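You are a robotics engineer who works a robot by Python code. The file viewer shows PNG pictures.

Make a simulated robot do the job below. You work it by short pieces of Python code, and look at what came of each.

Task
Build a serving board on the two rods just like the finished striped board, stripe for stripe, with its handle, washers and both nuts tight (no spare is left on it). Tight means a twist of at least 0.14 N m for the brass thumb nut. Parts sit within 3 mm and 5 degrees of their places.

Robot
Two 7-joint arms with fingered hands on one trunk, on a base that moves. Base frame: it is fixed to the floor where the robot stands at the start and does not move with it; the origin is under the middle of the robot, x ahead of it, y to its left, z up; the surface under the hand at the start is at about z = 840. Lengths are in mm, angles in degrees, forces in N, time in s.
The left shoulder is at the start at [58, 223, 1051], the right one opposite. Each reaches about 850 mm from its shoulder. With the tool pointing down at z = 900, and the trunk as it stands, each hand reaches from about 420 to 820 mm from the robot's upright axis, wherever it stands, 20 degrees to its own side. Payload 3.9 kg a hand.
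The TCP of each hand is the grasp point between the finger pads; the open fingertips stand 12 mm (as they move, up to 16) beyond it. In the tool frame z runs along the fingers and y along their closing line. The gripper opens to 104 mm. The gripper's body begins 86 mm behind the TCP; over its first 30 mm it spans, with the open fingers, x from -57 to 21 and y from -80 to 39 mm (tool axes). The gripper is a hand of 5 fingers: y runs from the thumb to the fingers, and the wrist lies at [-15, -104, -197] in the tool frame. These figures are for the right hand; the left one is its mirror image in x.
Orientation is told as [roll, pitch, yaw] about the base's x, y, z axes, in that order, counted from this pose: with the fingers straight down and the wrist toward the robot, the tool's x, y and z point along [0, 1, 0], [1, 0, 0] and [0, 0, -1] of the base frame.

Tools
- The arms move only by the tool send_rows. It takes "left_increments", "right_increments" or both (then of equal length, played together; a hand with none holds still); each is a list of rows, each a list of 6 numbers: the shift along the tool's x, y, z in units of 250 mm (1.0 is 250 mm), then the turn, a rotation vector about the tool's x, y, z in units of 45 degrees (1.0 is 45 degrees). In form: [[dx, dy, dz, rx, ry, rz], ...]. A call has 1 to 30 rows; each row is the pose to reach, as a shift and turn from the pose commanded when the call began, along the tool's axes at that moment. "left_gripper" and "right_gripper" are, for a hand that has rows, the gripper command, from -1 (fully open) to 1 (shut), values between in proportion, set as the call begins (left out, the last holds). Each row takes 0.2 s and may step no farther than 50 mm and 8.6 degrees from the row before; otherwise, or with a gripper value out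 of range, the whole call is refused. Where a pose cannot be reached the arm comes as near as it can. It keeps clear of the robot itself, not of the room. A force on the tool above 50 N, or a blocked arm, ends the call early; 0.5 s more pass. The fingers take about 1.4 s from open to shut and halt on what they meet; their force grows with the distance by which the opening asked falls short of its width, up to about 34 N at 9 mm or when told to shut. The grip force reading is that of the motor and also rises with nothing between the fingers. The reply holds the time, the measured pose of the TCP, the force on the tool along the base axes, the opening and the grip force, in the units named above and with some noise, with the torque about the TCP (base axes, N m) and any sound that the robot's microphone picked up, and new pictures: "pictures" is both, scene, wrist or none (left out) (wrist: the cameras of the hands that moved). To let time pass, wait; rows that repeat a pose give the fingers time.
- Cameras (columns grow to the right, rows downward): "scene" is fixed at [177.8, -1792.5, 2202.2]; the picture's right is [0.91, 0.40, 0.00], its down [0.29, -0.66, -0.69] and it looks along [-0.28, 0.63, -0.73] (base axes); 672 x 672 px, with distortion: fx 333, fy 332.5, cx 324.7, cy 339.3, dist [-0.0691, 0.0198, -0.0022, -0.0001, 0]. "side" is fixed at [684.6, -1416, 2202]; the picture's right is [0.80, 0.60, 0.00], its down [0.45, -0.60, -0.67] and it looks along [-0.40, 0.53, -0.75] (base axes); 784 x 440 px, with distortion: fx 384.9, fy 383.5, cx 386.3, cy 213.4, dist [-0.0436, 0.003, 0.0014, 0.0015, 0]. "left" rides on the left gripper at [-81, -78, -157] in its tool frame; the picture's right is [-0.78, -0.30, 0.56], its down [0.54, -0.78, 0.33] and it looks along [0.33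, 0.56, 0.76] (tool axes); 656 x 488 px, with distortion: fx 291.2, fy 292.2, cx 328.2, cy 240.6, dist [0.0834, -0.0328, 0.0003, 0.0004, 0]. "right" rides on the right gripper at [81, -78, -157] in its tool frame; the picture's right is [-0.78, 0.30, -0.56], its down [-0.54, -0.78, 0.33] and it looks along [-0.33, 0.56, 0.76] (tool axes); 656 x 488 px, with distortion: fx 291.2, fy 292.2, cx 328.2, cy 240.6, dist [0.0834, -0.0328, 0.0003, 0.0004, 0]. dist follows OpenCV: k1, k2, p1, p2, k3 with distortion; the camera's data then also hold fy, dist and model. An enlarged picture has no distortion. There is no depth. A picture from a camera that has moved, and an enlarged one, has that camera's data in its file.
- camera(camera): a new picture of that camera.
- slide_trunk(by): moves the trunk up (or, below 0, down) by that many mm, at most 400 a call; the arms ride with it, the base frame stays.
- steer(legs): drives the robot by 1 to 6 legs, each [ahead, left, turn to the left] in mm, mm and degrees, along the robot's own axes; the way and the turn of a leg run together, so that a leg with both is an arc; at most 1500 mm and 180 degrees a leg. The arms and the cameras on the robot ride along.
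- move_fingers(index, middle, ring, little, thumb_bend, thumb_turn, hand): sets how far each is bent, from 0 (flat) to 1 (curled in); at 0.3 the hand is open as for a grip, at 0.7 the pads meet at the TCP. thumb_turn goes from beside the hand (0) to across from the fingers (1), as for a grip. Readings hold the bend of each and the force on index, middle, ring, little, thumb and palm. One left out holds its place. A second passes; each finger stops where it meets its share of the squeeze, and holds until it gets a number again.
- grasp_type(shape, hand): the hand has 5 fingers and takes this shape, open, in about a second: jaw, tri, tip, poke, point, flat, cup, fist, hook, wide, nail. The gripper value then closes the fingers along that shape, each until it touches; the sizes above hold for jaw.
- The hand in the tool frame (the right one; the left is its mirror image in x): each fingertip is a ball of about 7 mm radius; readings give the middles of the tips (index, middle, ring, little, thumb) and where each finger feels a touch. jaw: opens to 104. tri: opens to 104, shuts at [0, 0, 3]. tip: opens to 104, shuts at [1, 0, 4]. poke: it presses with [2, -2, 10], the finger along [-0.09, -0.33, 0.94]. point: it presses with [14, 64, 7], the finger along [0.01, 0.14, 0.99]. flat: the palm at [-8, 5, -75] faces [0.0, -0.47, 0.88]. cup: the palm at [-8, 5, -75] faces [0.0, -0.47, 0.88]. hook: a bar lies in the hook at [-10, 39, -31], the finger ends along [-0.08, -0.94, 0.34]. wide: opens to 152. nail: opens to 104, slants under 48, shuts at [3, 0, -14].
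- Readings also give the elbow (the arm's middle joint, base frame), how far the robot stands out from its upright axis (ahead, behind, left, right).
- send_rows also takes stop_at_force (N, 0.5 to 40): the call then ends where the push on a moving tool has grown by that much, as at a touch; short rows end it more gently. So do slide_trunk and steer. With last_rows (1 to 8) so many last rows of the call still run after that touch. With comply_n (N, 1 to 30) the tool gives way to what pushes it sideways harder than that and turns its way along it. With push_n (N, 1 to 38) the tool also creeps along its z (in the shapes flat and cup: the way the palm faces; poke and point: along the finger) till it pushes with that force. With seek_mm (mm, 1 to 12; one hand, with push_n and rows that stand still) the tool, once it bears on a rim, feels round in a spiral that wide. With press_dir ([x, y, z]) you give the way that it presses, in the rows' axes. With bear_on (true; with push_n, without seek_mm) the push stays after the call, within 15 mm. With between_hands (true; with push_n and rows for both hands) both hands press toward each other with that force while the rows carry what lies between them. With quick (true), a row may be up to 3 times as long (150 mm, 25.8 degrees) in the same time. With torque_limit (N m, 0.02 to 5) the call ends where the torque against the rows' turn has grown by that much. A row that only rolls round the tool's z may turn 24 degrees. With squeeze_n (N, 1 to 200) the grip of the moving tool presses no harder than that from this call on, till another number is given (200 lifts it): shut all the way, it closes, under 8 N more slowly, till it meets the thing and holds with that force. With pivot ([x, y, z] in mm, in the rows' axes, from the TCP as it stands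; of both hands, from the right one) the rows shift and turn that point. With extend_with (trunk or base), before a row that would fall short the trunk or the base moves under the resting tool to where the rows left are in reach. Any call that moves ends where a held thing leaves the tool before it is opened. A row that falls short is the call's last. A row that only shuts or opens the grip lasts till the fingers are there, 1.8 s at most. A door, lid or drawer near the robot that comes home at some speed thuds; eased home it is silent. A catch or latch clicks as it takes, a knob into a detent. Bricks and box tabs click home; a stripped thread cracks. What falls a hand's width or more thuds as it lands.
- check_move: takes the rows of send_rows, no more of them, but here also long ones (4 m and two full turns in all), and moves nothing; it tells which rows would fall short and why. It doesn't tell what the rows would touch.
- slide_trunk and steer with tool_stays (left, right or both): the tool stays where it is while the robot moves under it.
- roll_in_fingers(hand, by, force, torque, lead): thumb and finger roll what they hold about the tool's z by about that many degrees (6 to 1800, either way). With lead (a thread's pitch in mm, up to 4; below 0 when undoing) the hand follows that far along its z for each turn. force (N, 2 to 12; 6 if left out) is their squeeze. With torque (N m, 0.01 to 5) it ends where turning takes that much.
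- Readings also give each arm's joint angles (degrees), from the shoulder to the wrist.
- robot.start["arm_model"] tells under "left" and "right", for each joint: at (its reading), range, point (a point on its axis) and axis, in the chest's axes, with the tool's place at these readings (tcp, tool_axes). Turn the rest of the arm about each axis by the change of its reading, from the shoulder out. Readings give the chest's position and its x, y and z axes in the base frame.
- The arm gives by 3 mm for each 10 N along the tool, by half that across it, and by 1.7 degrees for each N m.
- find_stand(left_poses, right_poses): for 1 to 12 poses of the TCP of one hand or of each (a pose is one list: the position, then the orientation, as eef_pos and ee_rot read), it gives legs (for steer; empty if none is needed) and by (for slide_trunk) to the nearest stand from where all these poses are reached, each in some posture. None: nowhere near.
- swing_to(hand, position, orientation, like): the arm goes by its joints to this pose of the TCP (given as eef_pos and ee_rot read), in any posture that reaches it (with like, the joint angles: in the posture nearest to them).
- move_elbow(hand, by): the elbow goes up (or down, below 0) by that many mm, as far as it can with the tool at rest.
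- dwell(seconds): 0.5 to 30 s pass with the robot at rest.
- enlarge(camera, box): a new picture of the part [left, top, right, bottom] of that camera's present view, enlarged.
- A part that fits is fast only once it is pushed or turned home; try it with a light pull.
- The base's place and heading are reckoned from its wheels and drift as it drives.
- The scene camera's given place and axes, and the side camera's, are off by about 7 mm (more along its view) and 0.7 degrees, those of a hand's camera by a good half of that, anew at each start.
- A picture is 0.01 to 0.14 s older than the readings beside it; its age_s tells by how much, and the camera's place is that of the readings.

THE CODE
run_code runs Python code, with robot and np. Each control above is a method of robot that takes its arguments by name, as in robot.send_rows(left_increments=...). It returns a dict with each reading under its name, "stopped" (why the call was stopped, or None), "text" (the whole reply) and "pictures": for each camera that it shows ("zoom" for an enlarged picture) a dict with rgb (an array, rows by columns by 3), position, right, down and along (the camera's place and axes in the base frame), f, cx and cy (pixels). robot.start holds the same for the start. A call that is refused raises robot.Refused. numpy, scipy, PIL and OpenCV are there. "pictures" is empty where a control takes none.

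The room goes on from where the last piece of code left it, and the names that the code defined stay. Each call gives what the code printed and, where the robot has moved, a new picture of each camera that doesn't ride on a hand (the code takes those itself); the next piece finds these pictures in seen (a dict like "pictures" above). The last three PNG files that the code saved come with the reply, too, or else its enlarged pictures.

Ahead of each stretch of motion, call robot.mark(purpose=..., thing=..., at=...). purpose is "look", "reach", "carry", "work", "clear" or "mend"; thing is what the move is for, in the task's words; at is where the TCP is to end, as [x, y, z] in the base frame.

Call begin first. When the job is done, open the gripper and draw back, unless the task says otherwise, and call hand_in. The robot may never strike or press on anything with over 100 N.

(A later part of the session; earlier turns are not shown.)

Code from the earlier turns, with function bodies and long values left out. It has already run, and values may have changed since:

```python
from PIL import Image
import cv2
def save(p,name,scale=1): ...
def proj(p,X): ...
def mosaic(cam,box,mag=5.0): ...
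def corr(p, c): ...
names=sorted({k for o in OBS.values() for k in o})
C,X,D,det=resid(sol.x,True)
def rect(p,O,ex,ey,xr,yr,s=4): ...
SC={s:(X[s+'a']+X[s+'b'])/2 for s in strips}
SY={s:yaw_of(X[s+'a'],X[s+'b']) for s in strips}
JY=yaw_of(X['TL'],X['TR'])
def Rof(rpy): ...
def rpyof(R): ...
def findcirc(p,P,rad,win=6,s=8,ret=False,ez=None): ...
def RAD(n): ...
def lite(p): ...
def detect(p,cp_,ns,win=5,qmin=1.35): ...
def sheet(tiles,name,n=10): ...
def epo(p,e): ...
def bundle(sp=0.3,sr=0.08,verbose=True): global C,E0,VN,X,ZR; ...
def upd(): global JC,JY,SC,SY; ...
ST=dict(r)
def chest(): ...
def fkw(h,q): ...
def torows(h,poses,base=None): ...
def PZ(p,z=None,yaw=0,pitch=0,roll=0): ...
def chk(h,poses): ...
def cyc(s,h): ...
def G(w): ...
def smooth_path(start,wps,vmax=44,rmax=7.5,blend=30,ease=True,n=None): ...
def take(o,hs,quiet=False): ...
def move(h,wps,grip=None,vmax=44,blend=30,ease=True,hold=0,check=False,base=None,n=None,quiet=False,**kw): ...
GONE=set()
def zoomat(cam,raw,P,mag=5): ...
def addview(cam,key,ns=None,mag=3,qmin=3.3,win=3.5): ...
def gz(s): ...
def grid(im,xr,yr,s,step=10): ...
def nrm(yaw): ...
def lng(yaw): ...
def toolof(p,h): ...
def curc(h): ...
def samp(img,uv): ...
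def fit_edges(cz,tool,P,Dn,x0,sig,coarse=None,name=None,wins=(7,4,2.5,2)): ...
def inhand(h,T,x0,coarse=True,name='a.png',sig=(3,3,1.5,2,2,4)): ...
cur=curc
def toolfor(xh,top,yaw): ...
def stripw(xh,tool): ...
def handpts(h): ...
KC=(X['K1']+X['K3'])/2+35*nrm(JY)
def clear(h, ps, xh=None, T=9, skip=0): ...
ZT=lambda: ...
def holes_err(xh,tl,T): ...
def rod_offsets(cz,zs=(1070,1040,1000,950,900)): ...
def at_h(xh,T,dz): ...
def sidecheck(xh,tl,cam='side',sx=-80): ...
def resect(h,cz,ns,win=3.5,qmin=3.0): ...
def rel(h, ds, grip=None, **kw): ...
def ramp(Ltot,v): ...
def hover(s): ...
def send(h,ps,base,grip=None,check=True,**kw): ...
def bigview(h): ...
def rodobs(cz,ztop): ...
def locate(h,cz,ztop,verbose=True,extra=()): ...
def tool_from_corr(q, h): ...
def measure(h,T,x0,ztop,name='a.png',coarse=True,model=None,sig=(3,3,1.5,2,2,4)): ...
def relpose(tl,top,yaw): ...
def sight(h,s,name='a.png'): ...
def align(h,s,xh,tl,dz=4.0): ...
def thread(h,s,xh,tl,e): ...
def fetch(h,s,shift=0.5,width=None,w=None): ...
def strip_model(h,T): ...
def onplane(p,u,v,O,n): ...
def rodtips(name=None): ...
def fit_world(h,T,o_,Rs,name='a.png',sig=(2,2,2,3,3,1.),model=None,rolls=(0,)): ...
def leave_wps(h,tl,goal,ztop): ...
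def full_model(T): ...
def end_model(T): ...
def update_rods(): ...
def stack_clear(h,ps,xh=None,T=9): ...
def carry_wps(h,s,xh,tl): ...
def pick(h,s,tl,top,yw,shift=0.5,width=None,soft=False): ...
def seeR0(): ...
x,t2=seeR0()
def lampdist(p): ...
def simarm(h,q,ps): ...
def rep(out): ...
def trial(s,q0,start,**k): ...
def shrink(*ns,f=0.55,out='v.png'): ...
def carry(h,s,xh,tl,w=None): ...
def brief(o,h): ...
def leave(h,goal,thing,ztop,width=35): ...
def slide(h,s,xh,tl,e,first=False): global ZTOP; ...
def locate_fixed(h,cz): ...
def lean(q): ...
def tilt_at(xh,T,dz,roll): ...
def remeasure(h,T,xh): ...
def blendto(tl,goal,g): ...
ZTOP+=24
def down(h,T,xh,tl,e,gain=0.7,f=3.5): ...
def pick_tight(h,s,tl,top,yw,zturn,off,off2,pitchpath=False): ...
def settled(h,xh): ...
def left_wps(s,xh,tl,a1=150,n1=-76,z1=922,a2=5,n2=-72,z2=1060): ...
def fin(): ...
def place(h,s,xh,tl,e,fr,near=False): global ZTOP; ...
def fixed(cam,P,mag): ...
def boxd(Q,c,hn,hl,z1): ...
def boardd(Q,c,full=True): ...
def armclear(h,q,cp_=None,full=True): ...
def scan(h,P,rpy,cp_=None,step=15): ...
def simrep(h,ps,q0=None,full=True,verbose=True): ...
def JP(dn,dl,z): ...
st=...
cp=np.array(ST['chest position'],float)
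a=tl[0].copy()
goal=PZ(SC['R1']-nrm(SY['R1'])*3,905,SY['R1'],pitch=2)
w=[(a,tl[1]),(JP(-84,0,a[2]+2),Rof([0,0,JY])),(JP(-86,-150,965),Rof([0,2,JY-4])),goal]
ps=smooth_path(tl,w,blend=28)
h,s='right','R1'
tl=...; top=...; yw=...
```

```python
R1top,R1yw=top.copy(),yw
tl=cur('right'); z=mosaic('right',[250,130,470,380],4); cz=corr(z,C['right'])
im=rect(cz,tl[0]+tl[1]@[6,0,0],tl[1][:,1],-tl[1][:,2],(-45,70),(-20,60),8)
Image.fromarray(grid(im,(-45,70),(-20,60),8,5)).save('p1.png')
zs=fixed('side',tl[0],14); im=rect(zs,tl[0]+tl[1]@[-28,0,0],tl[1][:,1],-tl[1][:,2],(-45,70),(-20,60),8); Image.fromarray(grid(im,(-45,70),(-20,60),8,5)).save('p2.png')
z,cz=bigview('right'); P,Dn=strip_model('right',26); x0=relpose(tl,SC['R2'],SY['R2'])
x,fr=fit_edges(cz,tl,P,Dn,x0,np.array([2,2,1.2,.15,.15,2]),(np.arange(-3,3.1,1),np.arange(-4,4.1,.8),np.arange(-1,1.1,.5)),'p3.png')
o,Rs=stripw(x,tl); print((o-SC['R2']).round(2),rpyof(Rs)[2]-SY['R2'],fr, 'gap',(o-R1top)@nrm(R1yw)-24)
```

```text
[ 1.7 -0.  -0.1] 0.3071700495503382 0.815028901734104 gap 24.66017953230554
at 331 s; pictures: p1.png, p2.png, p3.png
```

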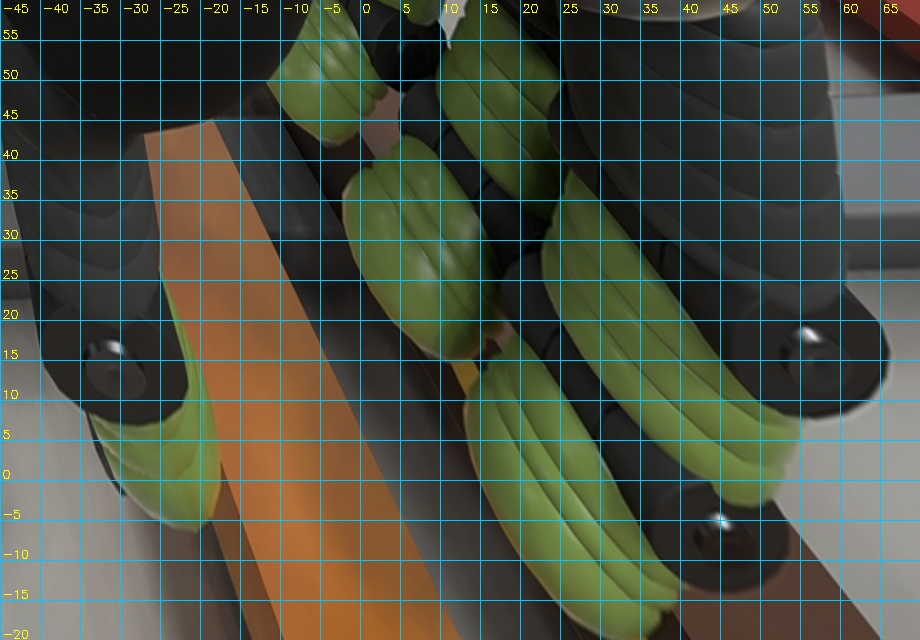

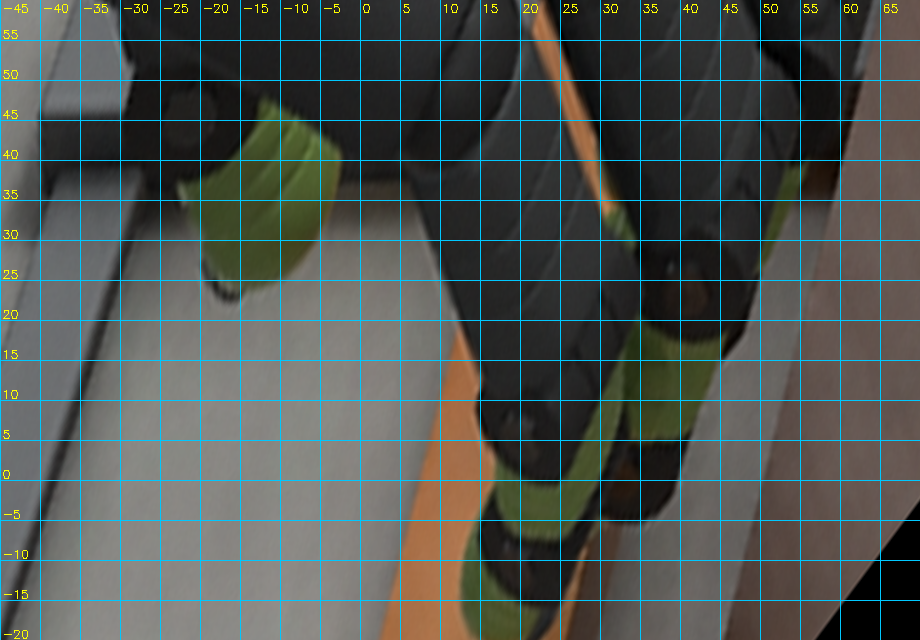

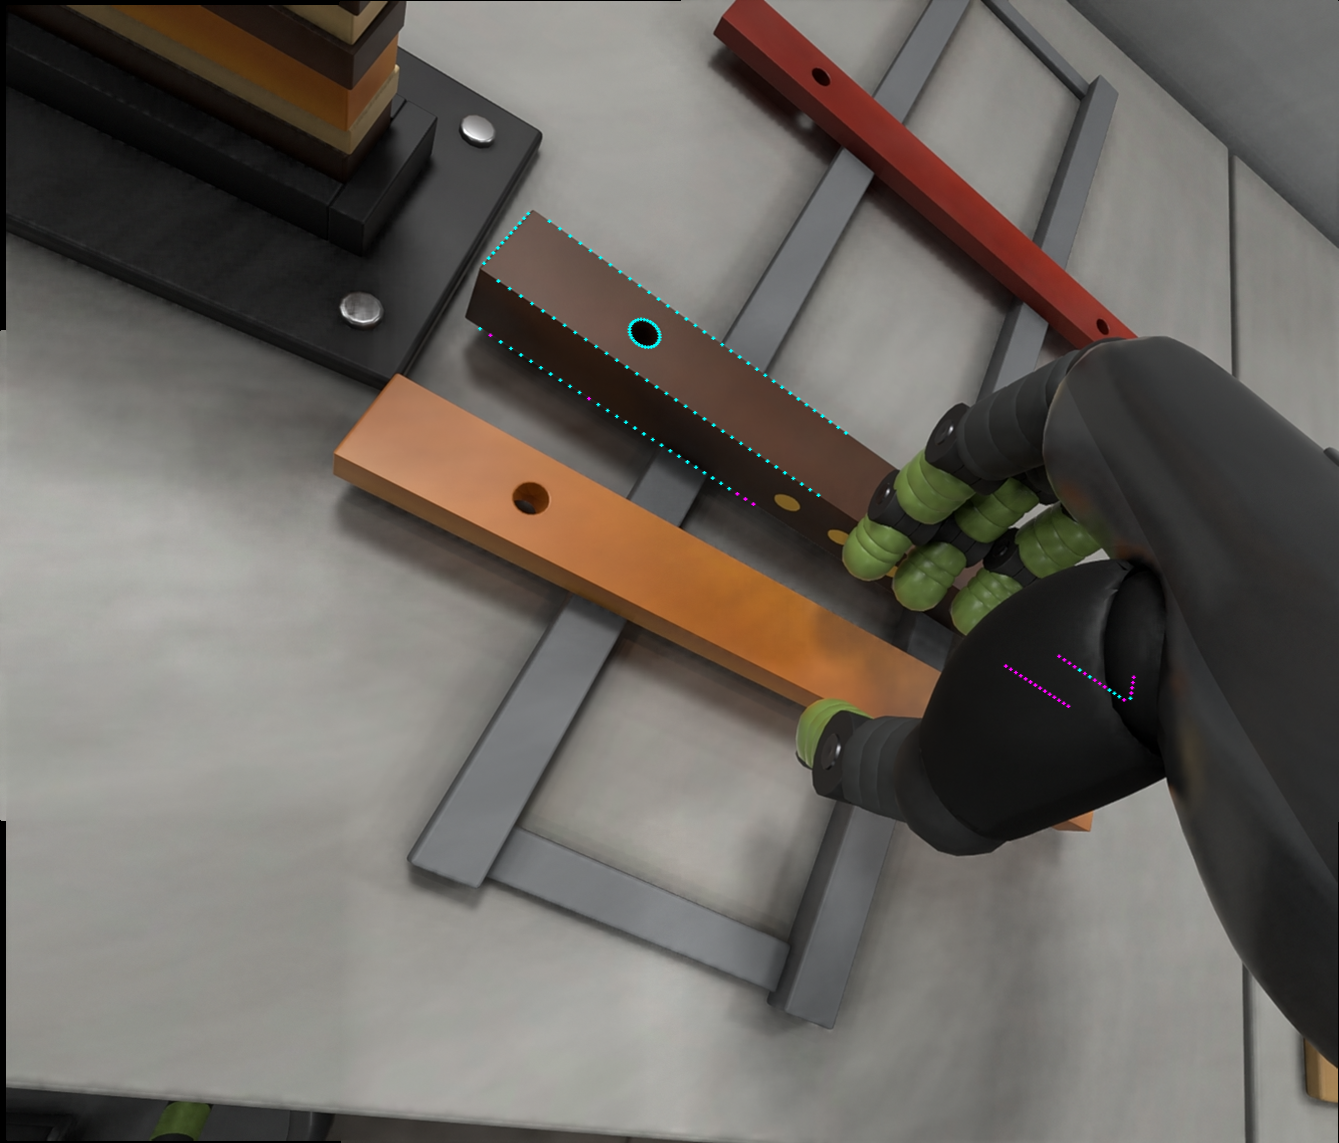

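```python
for nm,uv in(('DIP',(884,497)),('PIP',(944,433)),('tip',(866,556)),('thumbIP',(833,755))):
    for xx in(6,13,15):
        P=onplane(cz,*uv,tl[0]+tl[1]@[xx,0,0],tl[1][:,0]); print(nm,xx,(tl[1].T@(P-tl[0])).round(1))
print(proj(cz,tl[0]+np.array(ST['right_fingertips'])@tl[1].T).round())
# left hand as seen by the side camera
tL=cur('left'); zs=fixed('side',tL[0]+[0,0,15],14); save(zs,'p1.png'); zc=fixed('scene',tL[0]+[0,0,15],18); save(zc,'p2.png')
z=mosaic('right',[265,190,365,290],6); save(z,'p3.png')
```

```text
DIP 6 [ 6.  43.5  6. ]
DIP 13 [13.  32.3 -9.6]
DIP 15 [ 15.   29.1 -14. ]
PIP 6 [  6.   56.1 -15.4]
PIP 13 [ 13.   43.7 -29. ]
PIP 15 [ 15.   40.2 -32.8]
tip 6 [ 6.  23.1  3.4]
tip 13 [ 13.   13.7 -11.9]
tip 15 [ 15.   11.1 -16.3]
thumbIP 6 [  6.  -31.7 -15.4]
thumbIP 13 [ 13. -36. -29.]
thumbIP 15 [ 15.  -37.2 -32.9]
[[ 862.  558.]
 [ 914.  591.]
 [ 969.  618.]
 [1048.  633.]
 [ 826.  740.]]
at 331 s; pictures: p1.png, p2.png, p3.png
```

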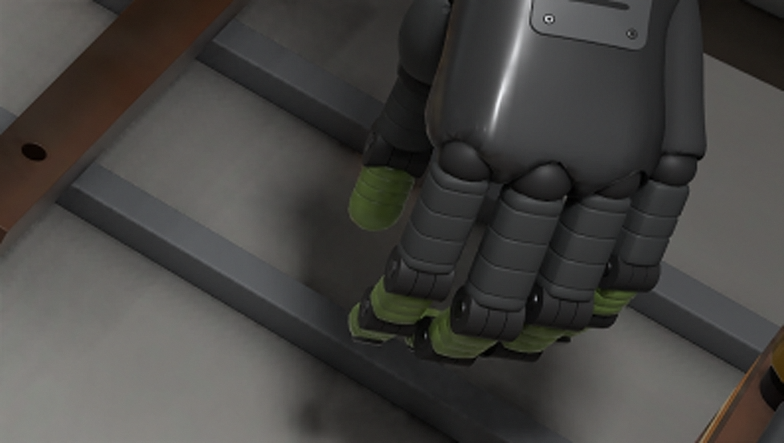

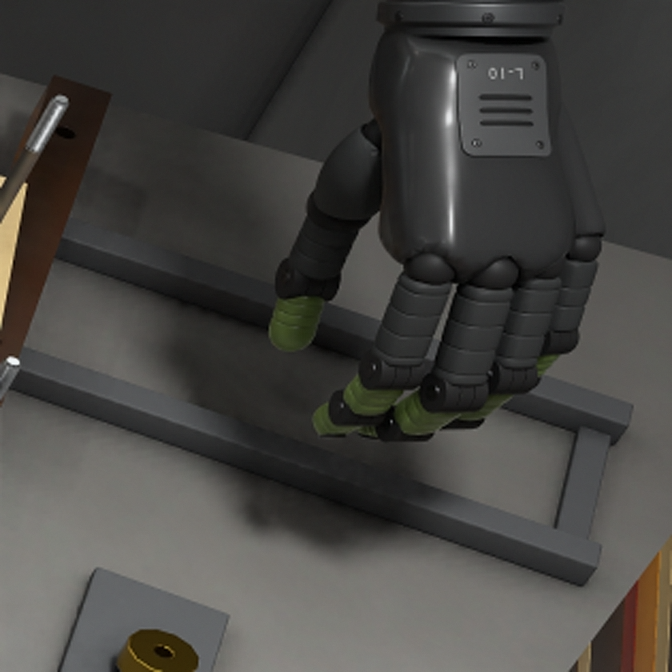

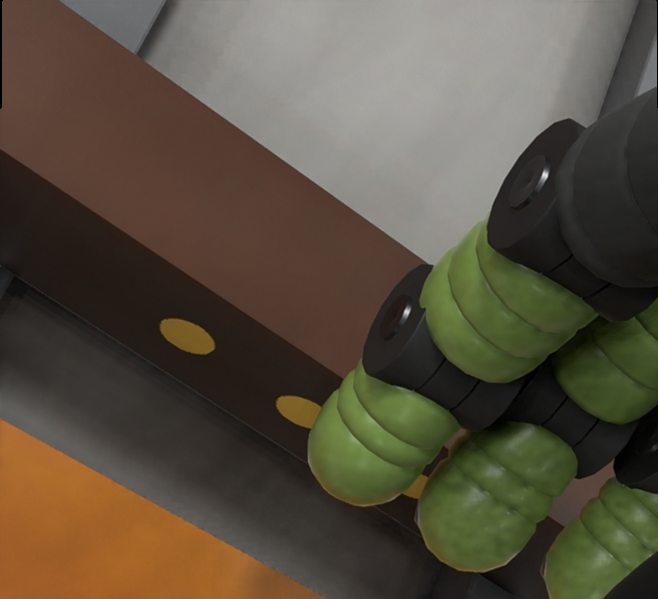

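```python
top,yw=R1top,R1yw; n=nrm(yw); tl=cur('right')
robot.mark(purpose='reach',thing='orange strip',at=(top-n*25-[0,0,4.5]).round(1).tolist())
ps=smooth_path(tl,[PZ(top-n*20,top[2]+17,yw)],vmax=10)
send(h,ps,tl,grip=G(62)); print(ST['right_fingertips'],ST['right_joint angles'])
try:
    tl=cur(h); z,cz=bigview(h); P,Dn=strip_model(h,15); x0=relpose(tl,top,yw)
    x,fr=fit_edges(cz,tl,P,Dn,x0,np.array([2,2,1.2,.15,.15,2]),(np.arange(-3,3.1,1),np.arange(-4,4.1,.8),np.arange(-1,1.1,.5)),'a.png'); print(x.round(2),fr)
    o,Rs=stripw(x,tl); print((o-top).round(2),rpyof(Rs)[2]-yw)
    z=mosaic('right',[255,160,375,290],5); save(z,'b.png')
finally: fin()
```

```text
r t=333.4 pos=[481.4, -447.8, 885.9] F=[0.1, 0.0, -0.4] w=62.6 ff=[0.1, 0.0, 0.0, 0.0, 0.0] el=[312, -707, 1220] 
[[6.0, 37.0, 3.9], [-10.7, 37.4, 4.1], [-27.2, 37.7, 0.4], [-42.1, 41.1, -12.3], [-0.3, -39.1, 2.9]] [72.1, 63.8, -122.0, 136.8, 7.0, -71.9, 106.5]
[-1.5 20.4 16.9 -0.1 -0.2 -0.4] 0.8092485549132948
[-0.1 -0.  -1.4] 0.13489356087019466
at 333 s; pictures: scene, side, v.png
```

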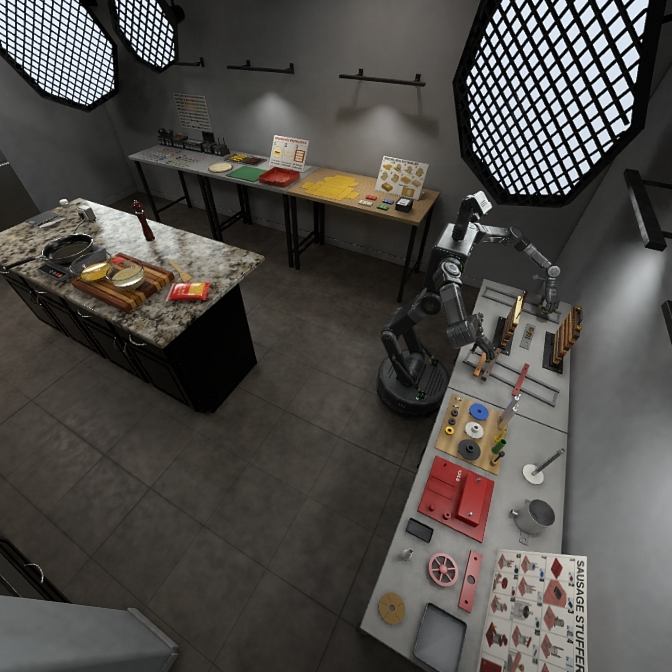

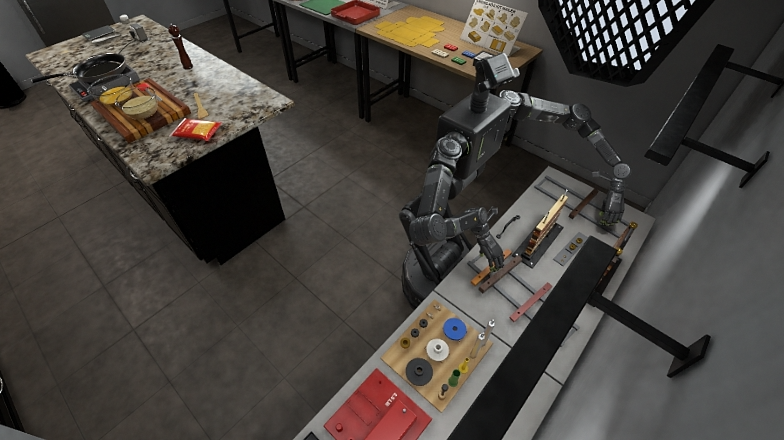

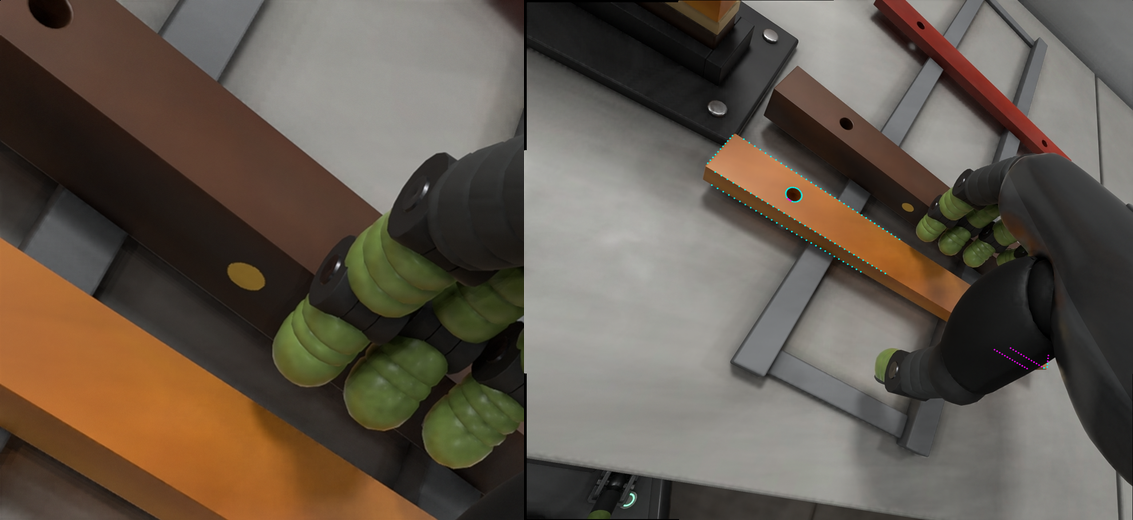

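```python
try:
    top=o.copy(); yw=rpyof(Rs)[2]; n=nrm(yw); off=18.3; off2=off+6.5; zg=top[2]-4.5
    ps=[PZ(top-n*off,top[2]+z,yw) for z in(13,9.5,6.5,3.5)]+[PZ(top-n*(off+(off2-off)*t),top[2]+3.5-8*t,yw) for t in(.5,1)]
    o_=send(h,ps,tl,stop_at_force=4)
    t2=cur(h); x0=relpose(t2,top,yw); z=mosaic(h,[110,130,460,420],2.7); P,Dn=strip_model(h,15)
    x,fr=fit_edges(corr(z,C[h]),t2,P,Dn,x0,np.array([2,3,2,.3,.3,3]),(np.arange(-2,2.1,1),np.arange(-7,3.1,.75),np.arange(-6,6.1,.5)),'b.png')
    print('  before closing',x.round(1).tolist(),round(fr,2),o_.get(h+'_touch'))
    assert fr>0.7 and x[2]+4.5<2.6 and max(ST[h+'_finger forces'])<3,'not at depth'
    dz=float(np.clip(x[2]+4.5,-2.5,2.5)); dx=float(np.clip(x[0],-2,2))
    take(robot.send_rows(right_increments=[[dx/250,y/250,dz/250,0,0,0] for y in(0,2,5,7,8,8)],right_gripper=1,squeeze_n=18),[h]); print('  tips',ST[h+'_fingertips'])
    xh,tl,cz=inhand(h,15,np.array([0,-1,-4.5,0,0,3.5]),name='a.png')
finally: fin()
```

```text
r t=334.9 pos=[482.8, -450.0, 876.4] F=[-0.5, -1.0, 2.2] w=62.5 ff=[0.0, 1.8, 0.0, 0.1, 0.0] el=[312, -703, 1217] stopped in row 5 (right hand): the force on the tool changed
  before closing [0.6, 18.6, 7.6, 0.3, -0.1, -0.0] 0.86 [None, [-10.9, 53.1, -0.9], None, None, None]
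Traceback (most recent call last):
  File "code113", line 8, in <module>
    assert fr>0.7 and x[2]+4.5<2.6 and max(ST[h+'_finger forces'])<3,'not at depth'
           ^^^^^^^^^^^^^^^^^^^^^^^^^^^^^^^^^^^^^^^^^^^^^^^^^^^^^^^^^
AssertionError: not at depth
at 335 s; pictures: scene, side, v.png
```

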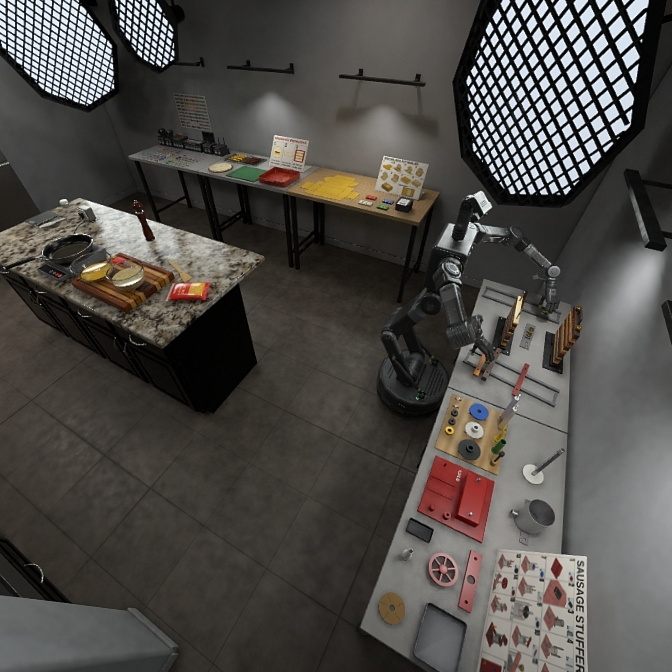

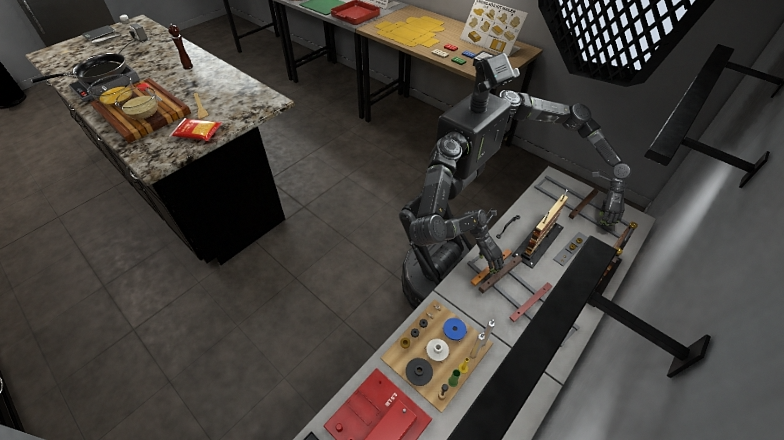

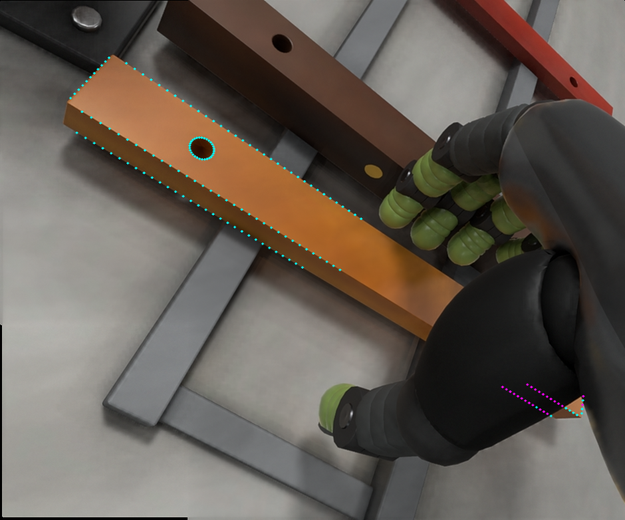

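```python
try:
    robot.mark(purpose='reach',thing='orange strip',at=(t2[0]-n*12-[0,0,12]).round(1).tolist())
    o_=rel(h,[-n*b-np.array([0,0,d]) for b,d in((3,-1),(6,.5),(9,4),(11,8),(12,11))],stop_at_force=4)
    t2=cur(h); z=mosaic(h,[110,130,460,420],2.7)
    x,fr=fit_edges(corr(z,C[h]),t2,P,Dn,np.array([.6,20,-4,0,0,0]),np.array([2,3,2,.3,.3,3]),(np.arange(-2,2.1,1),np.arange(-4,6.1,.75),np.arange(-6,6.1,.5)),'b.png')
    print('  before closing',x.round(1).tolist(),round(fr,2),o_.get(h+'_touch'))
    assert fr>0.7 and x[2]+4.5<2.6 and max(ST[h+'_finger forces'])<3,'not at depth'
    dz=float(np.clip(x[2]+4.5,-2.5,2.5)); dx=float(np.clip(x[0],-2,2))
    take(robot.send_rows(right_increments=[[dx/250,y/250,dz/250,0,0,0] for y in(0,1.5,5,8,9,9)],right_gripper=1,squeeze_n=18),[h]); print('  tips',ST[h+'_fingertips'])
    xh,tl,cz=inhand(h,15,np.array([0,-1,-4.5,0,0,3.5]),name='a.png')
finally: fin()
```

```text
r t=336.4 pos=[473.8, -449.5, 877.8] F=[-0.3, 0.1, 0.8] w=64.9 ff=[0.5, 0.9, 0.0, 0.0, 0.0] el=[311, -706, 1214] stopped in row 5 (right hand): the force on the tool changed
  before closing [0.6, 26.0, 7.5, 0.5, -0.8, 0.6] 0.84 [[5.1, 38.7, 10.9], [-12.3, 37.7, 11.4], None, None, None]
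Traceback (most recent call last):
  File "code114", line 7, in <module>
    assert fr>0.7 and x[2]+4.5<2.6 and max(ST[h+'_finger forces'])<3,'not at depth'
           ^^^^^^^^^^^^^^^^^^^^^^^^^^^^^^^^^^^^^^^^^^^^^^^^^^^^^^^^^
AssertionError: not at depth
at 336 s; pictures: scene, side, v.png
```

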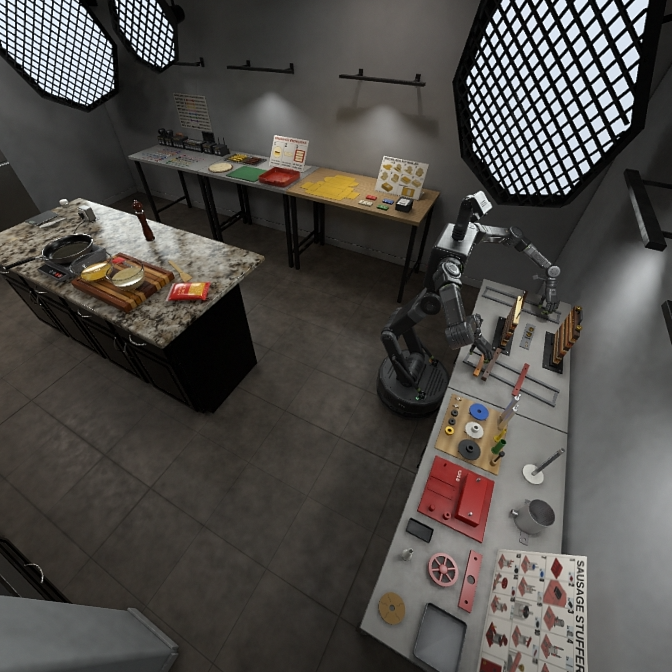

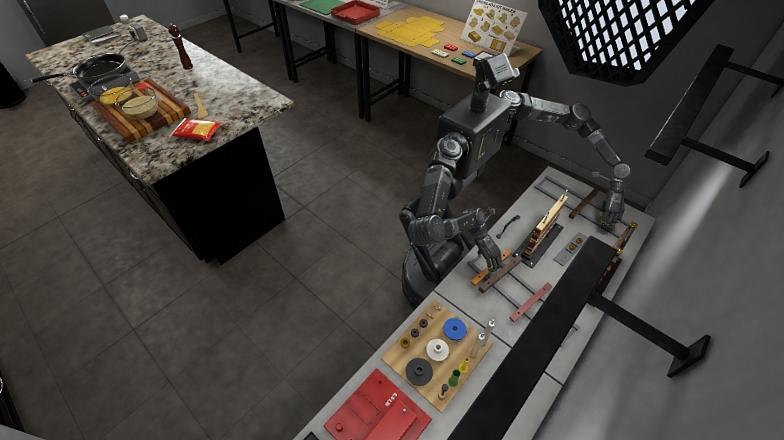

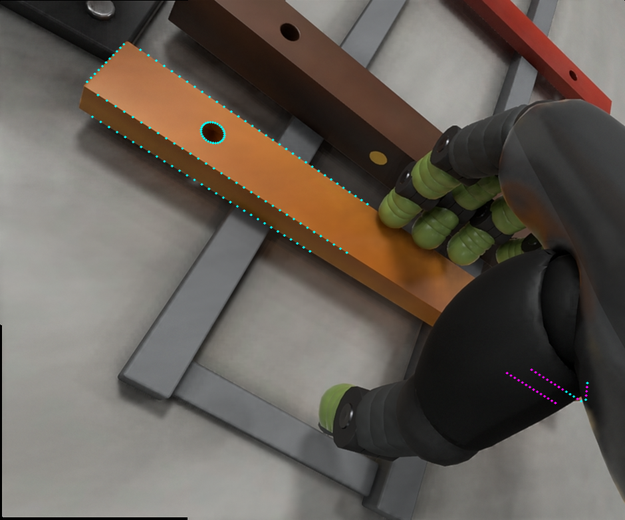

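```python
try:
    robot.mark(purpose='mend',thing='orange strip',at=(t2[0]+n*.5-[0,0,12]).round(1).tolist())
    o_=rel(h,[n*b-np.array([0,0,d]) for b,d in((3,-1.5),(5.5,-.5),(5.5,3),(5.3,6),(4.6,8.5),(2.5,11),(.5,12.5))],stop_at_force=4)
    t2=cur(h); z=mosaic(h,[110,130,460,420],2.7)
    x,fr=fit_edges(corr(z,C[h]),t2,P,Dn,np.array([.6,21,-3,0,0,0]),np.array([2,3,3,.3,.3,3]),(np.arange(-2,2.1,1),np.arange(-4,8.1,.75),np.arange(-6,6.1,.5)),'b.png')
    print('  before closing',x.round(1).tolist(),round(fr,2),o_.get(h+'_touch'))
    assert fr>0.7 and x[2]+4.5<2.6 and max(ST[h+'_finger forces'])<3,'not at depth'
    dz=float(np.clip(x[2]+4.5,-2.5,2.5)); dx=float(np.clip(x[0],-2,2))
    robot.mark(purpose='reach',thing='orange strip',at=(t2[0]+n*9).round(1).tolist())
    take(robot.send_rows(right_increments=[[dx/250,y/250,dz/250,0,0,0] for y in(0,1.5,5,8,9,9)],right_gripper=1,squeeze_n=18),[h]); print('  tips',ST[h+'_fingertips'])
    xh,tl,cz=inhand(h,15,np.array([0,-1,-4.5,0,0,3.5]),name='a.png')
finally: fin()
```

```text
r t=338.9 pos=[475.5, -450.2, 866.7] F=[0.7, -0.8, -0.5] w=63.1 ff=[0.0, 0.0, 0.0, 0.1, 0.1] el=[311, -705, 1207] 
  before closing [0.3, 20.8, -1.4, 0.2, 0.2, -0.0] 0.87 None
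Traceback (most recent call last):
  File "code115", line 7, in <module>
    assert fr>0.7 and x[2]+4.5<2.6 and max(ST[h+'_finger forces'])<3,'not at depth'
           ^^^^^^^^^^^^^^^^^^^^^^^^^^^^^^^^^^^^^^^^^^^^^^^^^^^^^^^^^
AssertionError: not at depth
at 339 s; pictures: scene, side, v.png
```

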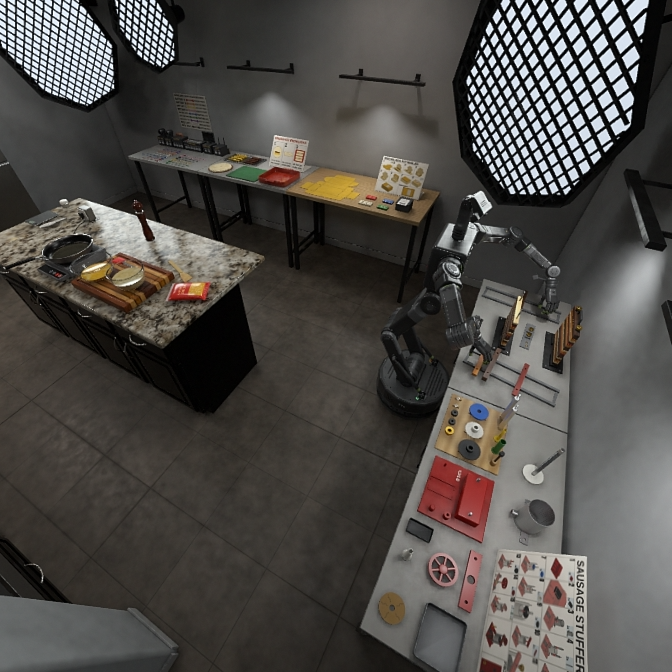

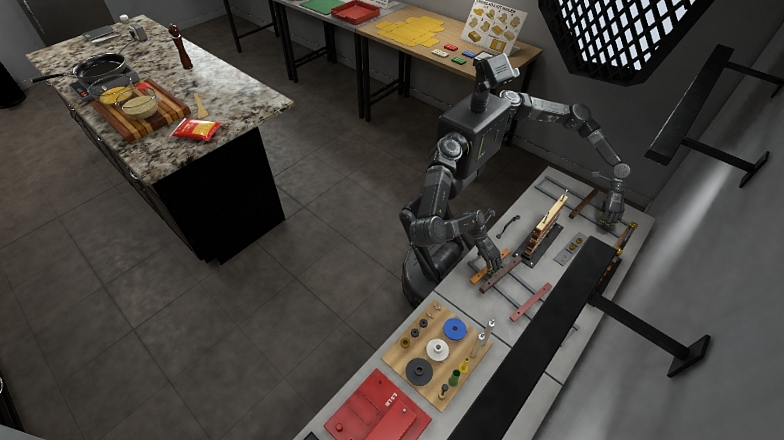

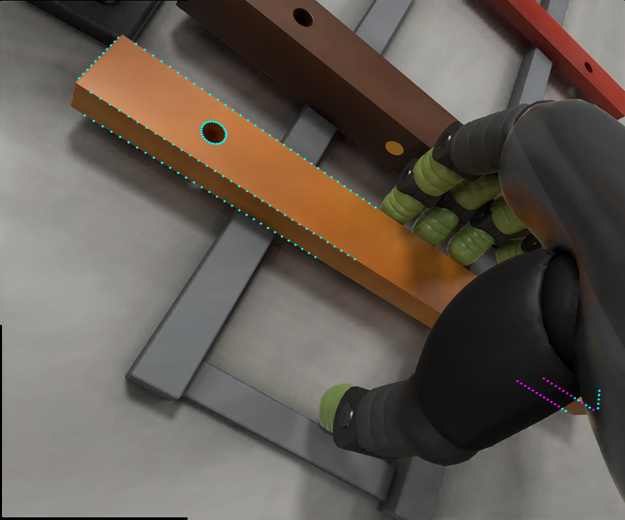

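```python
try:
    robot.mark(purpose='reach',thing='orange strip',at=(t2[0]+n*8-[0,0,3.5]).round(1).tolist())
    o_=rel(h,[-n*.5-np.array([0,0,3.6])],stop_at_force=4); assert not o_['stopped']
    take(robot.send_rows(right_increments=[[0,y/250,0,0,0,0] for y in(0,1.5,5,8,9,9)],right_gripper=1,squeeze_n=18),[h]); print('  tips',ST[h+'_fingertips'],ST['right_touch'])
    xh,tl,cz=inhand(h,15,np.array([0,-1,-4.5,0,0,3.5]),name='a.png')
    xs=settled(h,xh); w=carry_wps(h,s,xs,tl); ps=smooth_path(tl,w,blend=45)
    print([p[0].round().tolist() for p in w]); print(robot.check_move(right_increments=torows(h,ps,tl))['text']); print(clear(h,[tl]+ps,xs,15),stack_clear(h,[tl]+ps,xs,15)); simrep(h,[tl]+ps,full=False)
finally: fin()
```

```text
r t=339.5 pos=[473.9, -449.9, 863.9] F=[0.3, 0.0, 0.1] w=63.1 ff=[0.1, 0.0, 0.0, 0.0, 0.0] el=[313, -703, 1205] 
r t=342.8 pos=[484.9, -451.5, 864.9] F=[-0.4, 0.6, 0.2] w=11.6 ff=[12.0, 4.6, 2.1, 0.0, 18.7] el=[316, -706, 1207] 
  tips [[6.5, 11.5, 5.6], [-11.1, 13.2, 4.0], [-27.5, 13.5, -0.3], [-42.0, 7.2, -12.6], [0.9, -21.1, 2.8]] [[6.9, 7.8, 4.4], [-11.4, 8.4, 3.9], [-27.0, 8.1, -0.1], None, [0.8, -15.5, 3.3]]
inhand right [-0.4 -2.5 -4.5  0.5  0.2 -0.9] inliers 0.98
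[[483.0, -452.0, 899.0], [545.0, -462.0, 950.0], [573.0, -441.0, 1152.0], [602.0, -220.0, 1148.0], [604.0, -195.0, 1133.0]]
every row is in reach
right fingertips at the last pose, as now bent (base frame): [[619.0, -189.0, 1127.0], [618.0, -206.0, 1128.0], [616.0, -222.0, 1132.0], [609.0, -237.0, 1144.0], [585.0, -191.0, 1129.0]]
[26.0, 10.0, 213.0] 18
  sim {'fore': 120, 'cam': 101, 'ref': 299, 'lamp': 371, 'err': 0.0, 'jm': 8, 'q': [107.0, 15.0, -96.0, 115.0, 67.0, -89.0, 102.0], 'el': [493.0, -499.0, 1369.0]}
at 343 s; pictures: scene, side, v.png
```

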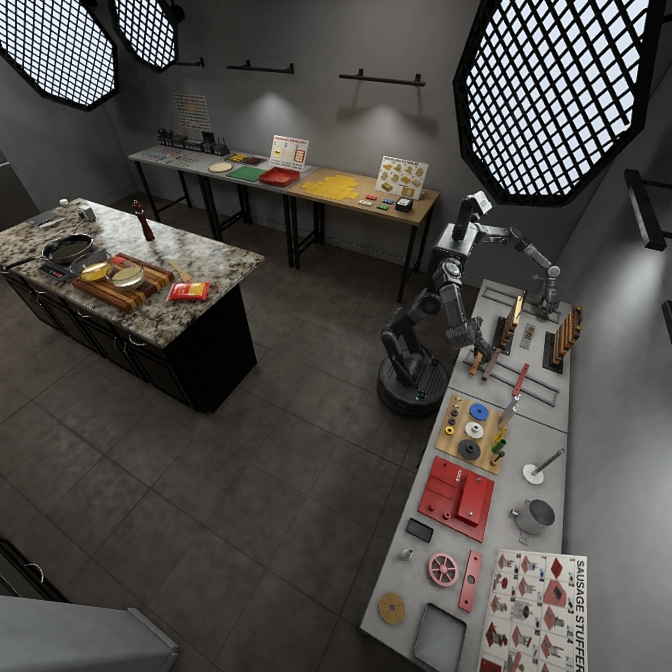

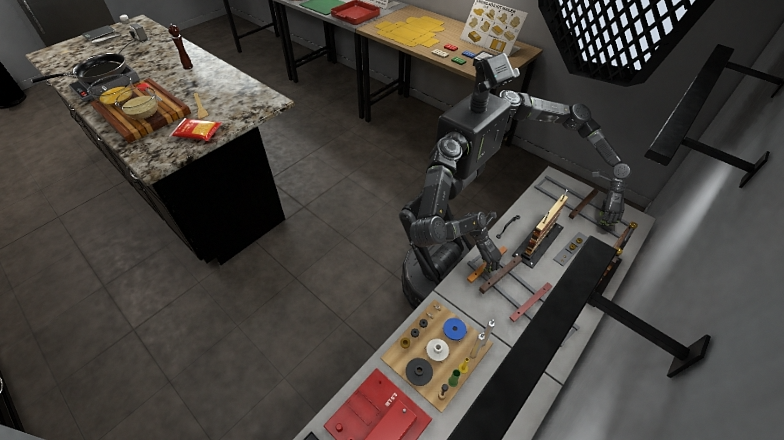

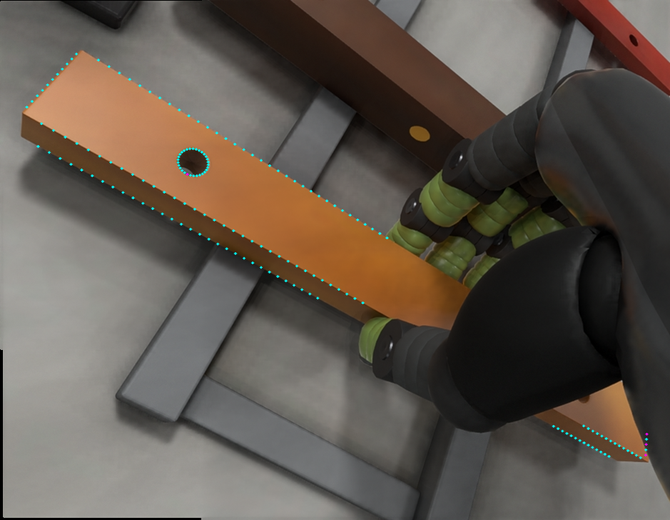

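```python
def r2clear(ps,xh,T):
    m=1e9; c=SC['R2']+[1.7,0,0]; yy=SY['R2']
    for a,b in zip(ps[:-1],ps[1:]):
        for t in(.25,.5,.75,1):
            p,R=a[0]+(b[0]-a[0])*t,b[1]; o,Rs=stripw(xh,(p,R))
            Q=np.vstack([handpts('right')@R.T+p,np.array([[x,y,T] for x in np.arange(-120,121,8) for y in(-12,0,12)])@Rs.T+o]); L=Q-c
            m=min(m,np.linalg.norm(np.c_[(np.abs(L@nrm(yy))-12).clip(0),(np.abs(L@lng(yy))-120).clip(0),L[:,2].clip(0)],axis=1).min())
    return m
try:
    xs=xh.copy(); xs[5]=0
    w=carry_wps(h,s,xs,tl); w[0]=(tl[0]+[2,0,44],w[0][1]); w[1]=PZ([540,-464,965],None,-10,pitch=3)
    ps=smooth_path(tl,w,blend=45); print(r2clear([tl]+ps,xs,15)); assert r2clear([tl]+ps,xs,15)>9
    st=carry(h,s,xs,tl,w)
finally: fin()
```

```text
14.713766914491114
rows 15 clear [27.0, 10.0, 213.0] 21
r t=347.2 pos=[606.5, -193.2, 1132.0] F=[0.0, 0.6, -0.9] w=11.9 ff=[11.5, 4.0, 3.1, 0.1, 18.6] el=[492, -501, 1372] 
  locate shift [-0.48, -0.86, 0.33] rot [0.01, -0.14, 0.09] circles 3 / 4 rod {'TL': (3, 3), 'TR': (0, 0)}
  inhand [-0.97, -1.89, -3.64, 0.05, 0.03, -1.74] inliers 0.98
  holes [[-1.82, -0.65, 12.25], [3.41, -0.71, 12.05]] [0.06, -0.27, -3.03]
at 347 s; pictures: scene, side, v.png
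```

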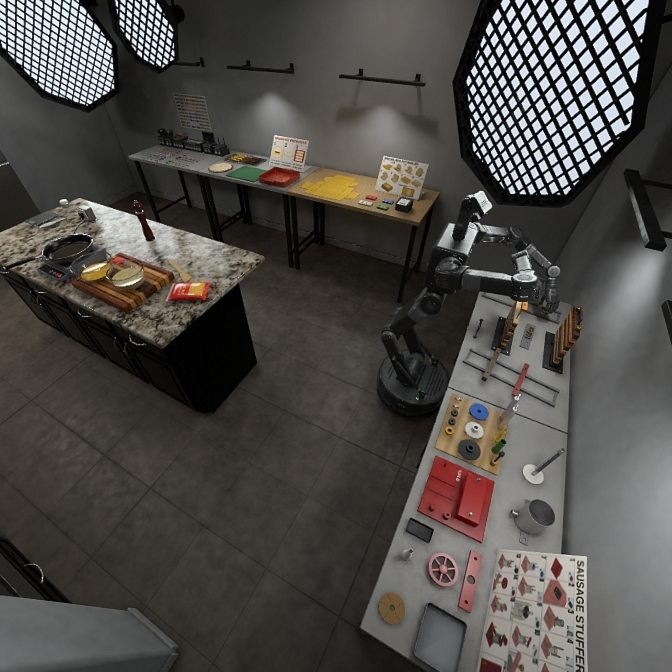

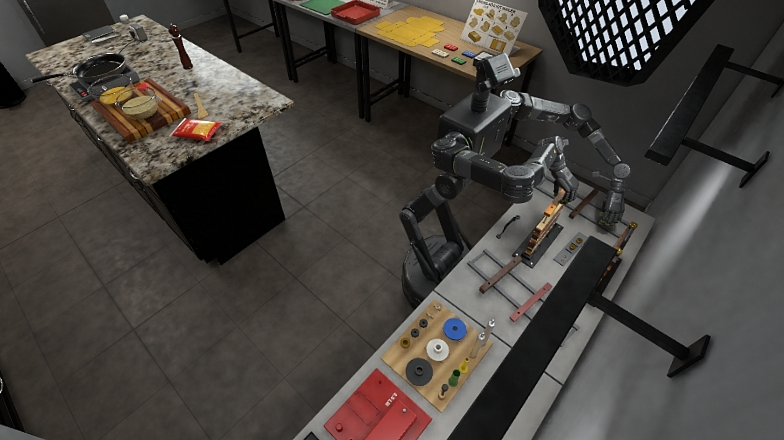

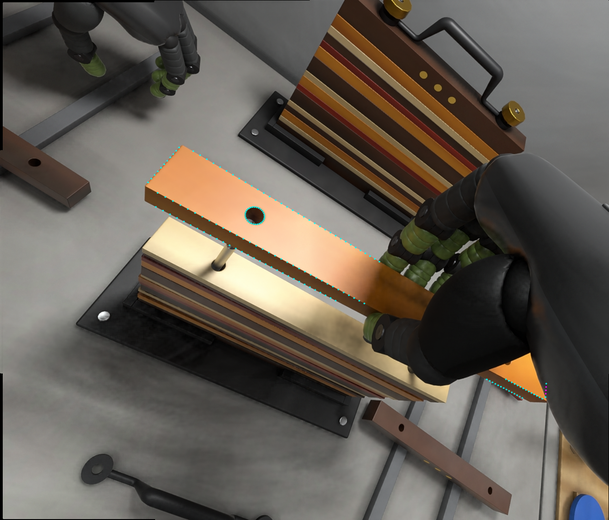

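```python
xh,tl,e,fr=st
z,cz=bigview('right'); q=locate('right',cz,ZTOP)
ns=[n_ for n_ in names if n_[0]!='T' and n_ not in GONE and n_[:2] not in GONE]; ob,t=detect(q,q,ns,4.5,3.0); print(list(ob)); sheet(t,'p1.png',8)
for cam in('side','scene'):
    for sx in(80,-80): print(cam,sx,sidecheck(xh,tl,cam,sx))
for k in('R2a','R2b','H1','H2','R5a','R5b','L4a','L4b'):
    print(k,[( (lambda r:((r[0]-X[k]).round(1)[:2].tolist(),round(float(r[1]),1)))(findcirc(fixed(cam,X[k],9),X[k],RAD(k),5))) for cam in('side','scene')])
```

```text
locate shift [-0.48, -0.86, 0.33] rot [0.01, -0.14, 0.09] circles 3 / 4 rod {'TL': (3, 3), 'TR': (0, 0)}
['J1', 'L4a', 'R2a', 'R2b']
side 80 (array([ 2.4, -1.8,  0. ]), 1.4)
side -80 (array([-1.4,  3. ,  0. ]), 2.9)
scene 80 (array([ 2.9, -2.9,  0. ]), 1.9)
scene -80 (array([0.2, 3.2, 0. ]), 2.2)
R2a [([0.4, -0.3], 4.7), ([0.4, -0.2], 4.2)]
R2b [([2.0, -0.7], 4.9), ([2.1, -0.5], 4.4)]
H1 [([0.3, -0.5], 3.0), ([0.1, -0.7], 2.1)]
H2 [([0.2, -0.5], 3.0), ([0.1, 0.0], 2.9)]
R5a [([-0.1, -0.3], 5.1), ([0.1, 0.0], 4.2)]
R5b [([0.1, -0.2], 4.9), ([0.2, -0.1], 4.6)]
L4a [([0.2, -0.4], 4.0), ([-0.6, -0.3], 1.9)]
L4b [([0.1, -0.0], 3.3), ([3.8, -1.7], 1.7)]
at 347 s; pictures: p1.png
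```

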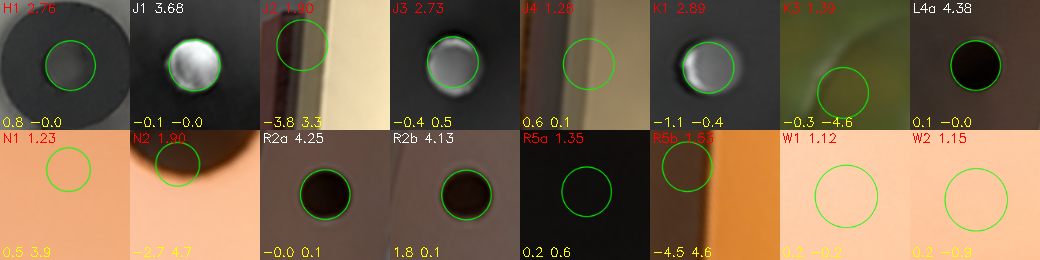

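```python
X['R2a']=X['R2a']+[.3,-.05,0]; X['R2b']=X['R2b']+[1.95,-.4,0]
SC['R2']=(X['R2a']+X['R2b'])/2; d=X['R2a']-X['R2b']; SY['R2']=np.degrees(np.arctan2(-d[0],d[1])); print(SC['R2'],SY['R2'])
EZ={}
def detect(p,cp_,ns,win=5,qmin=1.35):
    ob={};tiles=[]
    for n in ns:
        uv=proj(cp_,X[n])[0]; h,w=p['rgb'].shape[:2]
        if not(5<uv[0]<w-5 and 5<uv[1]<h-5): continue
        o=findcirc(cp_,X[n],EZ[n][1] if n in EZ else RAD(n),win,ret=True,ez=EZ[n][0] if n in EZ else None)
        if o is None: continue
        Pn,q,sc,v=o; v=cv2.resize(v,(130,130)); ok=q>(min(qmin,2.6) if n[0] in 'HJK' else qmin)
        cv2.putText(v,f'{n} {q:.2f}',(2,12),0,0.42,(255,255,255) if ok else (255,0,0),1); d=Pn-X[n]; cv2.putText(v,f'{d[0]:.1f} {d[1]:.1f}',(2,126),0,0.42,(255,255,0),1)
        tiles.append(v)
        if ok: ob[n]=tuple(proj(cp_,Pn)[0])
    return ob,tiles
q=locate('right',cz,ZTOP); ez=(lng(JY),np.array([0,0,1.])); tiles=[]
for i,dl in enumerate((-22,0,22)):
    P0=np.array([KC[0],KC[1],1074.])-nrm(JY)*12+lng(JY)*dl
    r=max((findcirc(q,P0,rad,8,ret=True,ez=ez)+(rad,) for rad in(3,3.5,4,4.5)),key=lambda r:r[1]); print(r[0].round(1),r[1],r[4]); tiles.append(cv2.resize(r[3],(130,130)))
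    if r[1]>3: X['D%d'%i]=r[0]; EZ['D%d'%i]=(ez,r[4]); names.append('D%d'%i)
sheet(tiles,'p1.png',3)
st=None; xh,tl,q,fr=measure(h,15,xh,ZTOP); e,rp_=holes_err(xh,tl,15); print(e.round(2))
```

```text
[ 547.5 -467.   881.2] -13.420840610118631
  locate shift [-0.36, -0.83, 0.6] rot [0.02, -0.15, 0.05] circles 6 / 7 rod {'TL': (3, 3), 'TR': (0, 0)}
[ 857.9 -236.6 1074.3] 4.4724746 4
[ 859.6 -216.7 1074.3] 4.740868 4
[ 861.3 -196.7 1074.3] 4.9681253 4
  locate shift [-0.37, -0.84, 0.6] rot [0.02, -0.15, 0.05] circles 9 / 10 rod {'TL': (3, 3), 'TR': (0, 0)}
  inhand [-0.98, -1.83, -3.48, 0.07, 0.12, -1.78] inliers 0.98
[[-1.7 -0.6 12.5]
 [ 3.7 -0.7 12.1]]
at 347 s; pictures: p1.png, a.png
```

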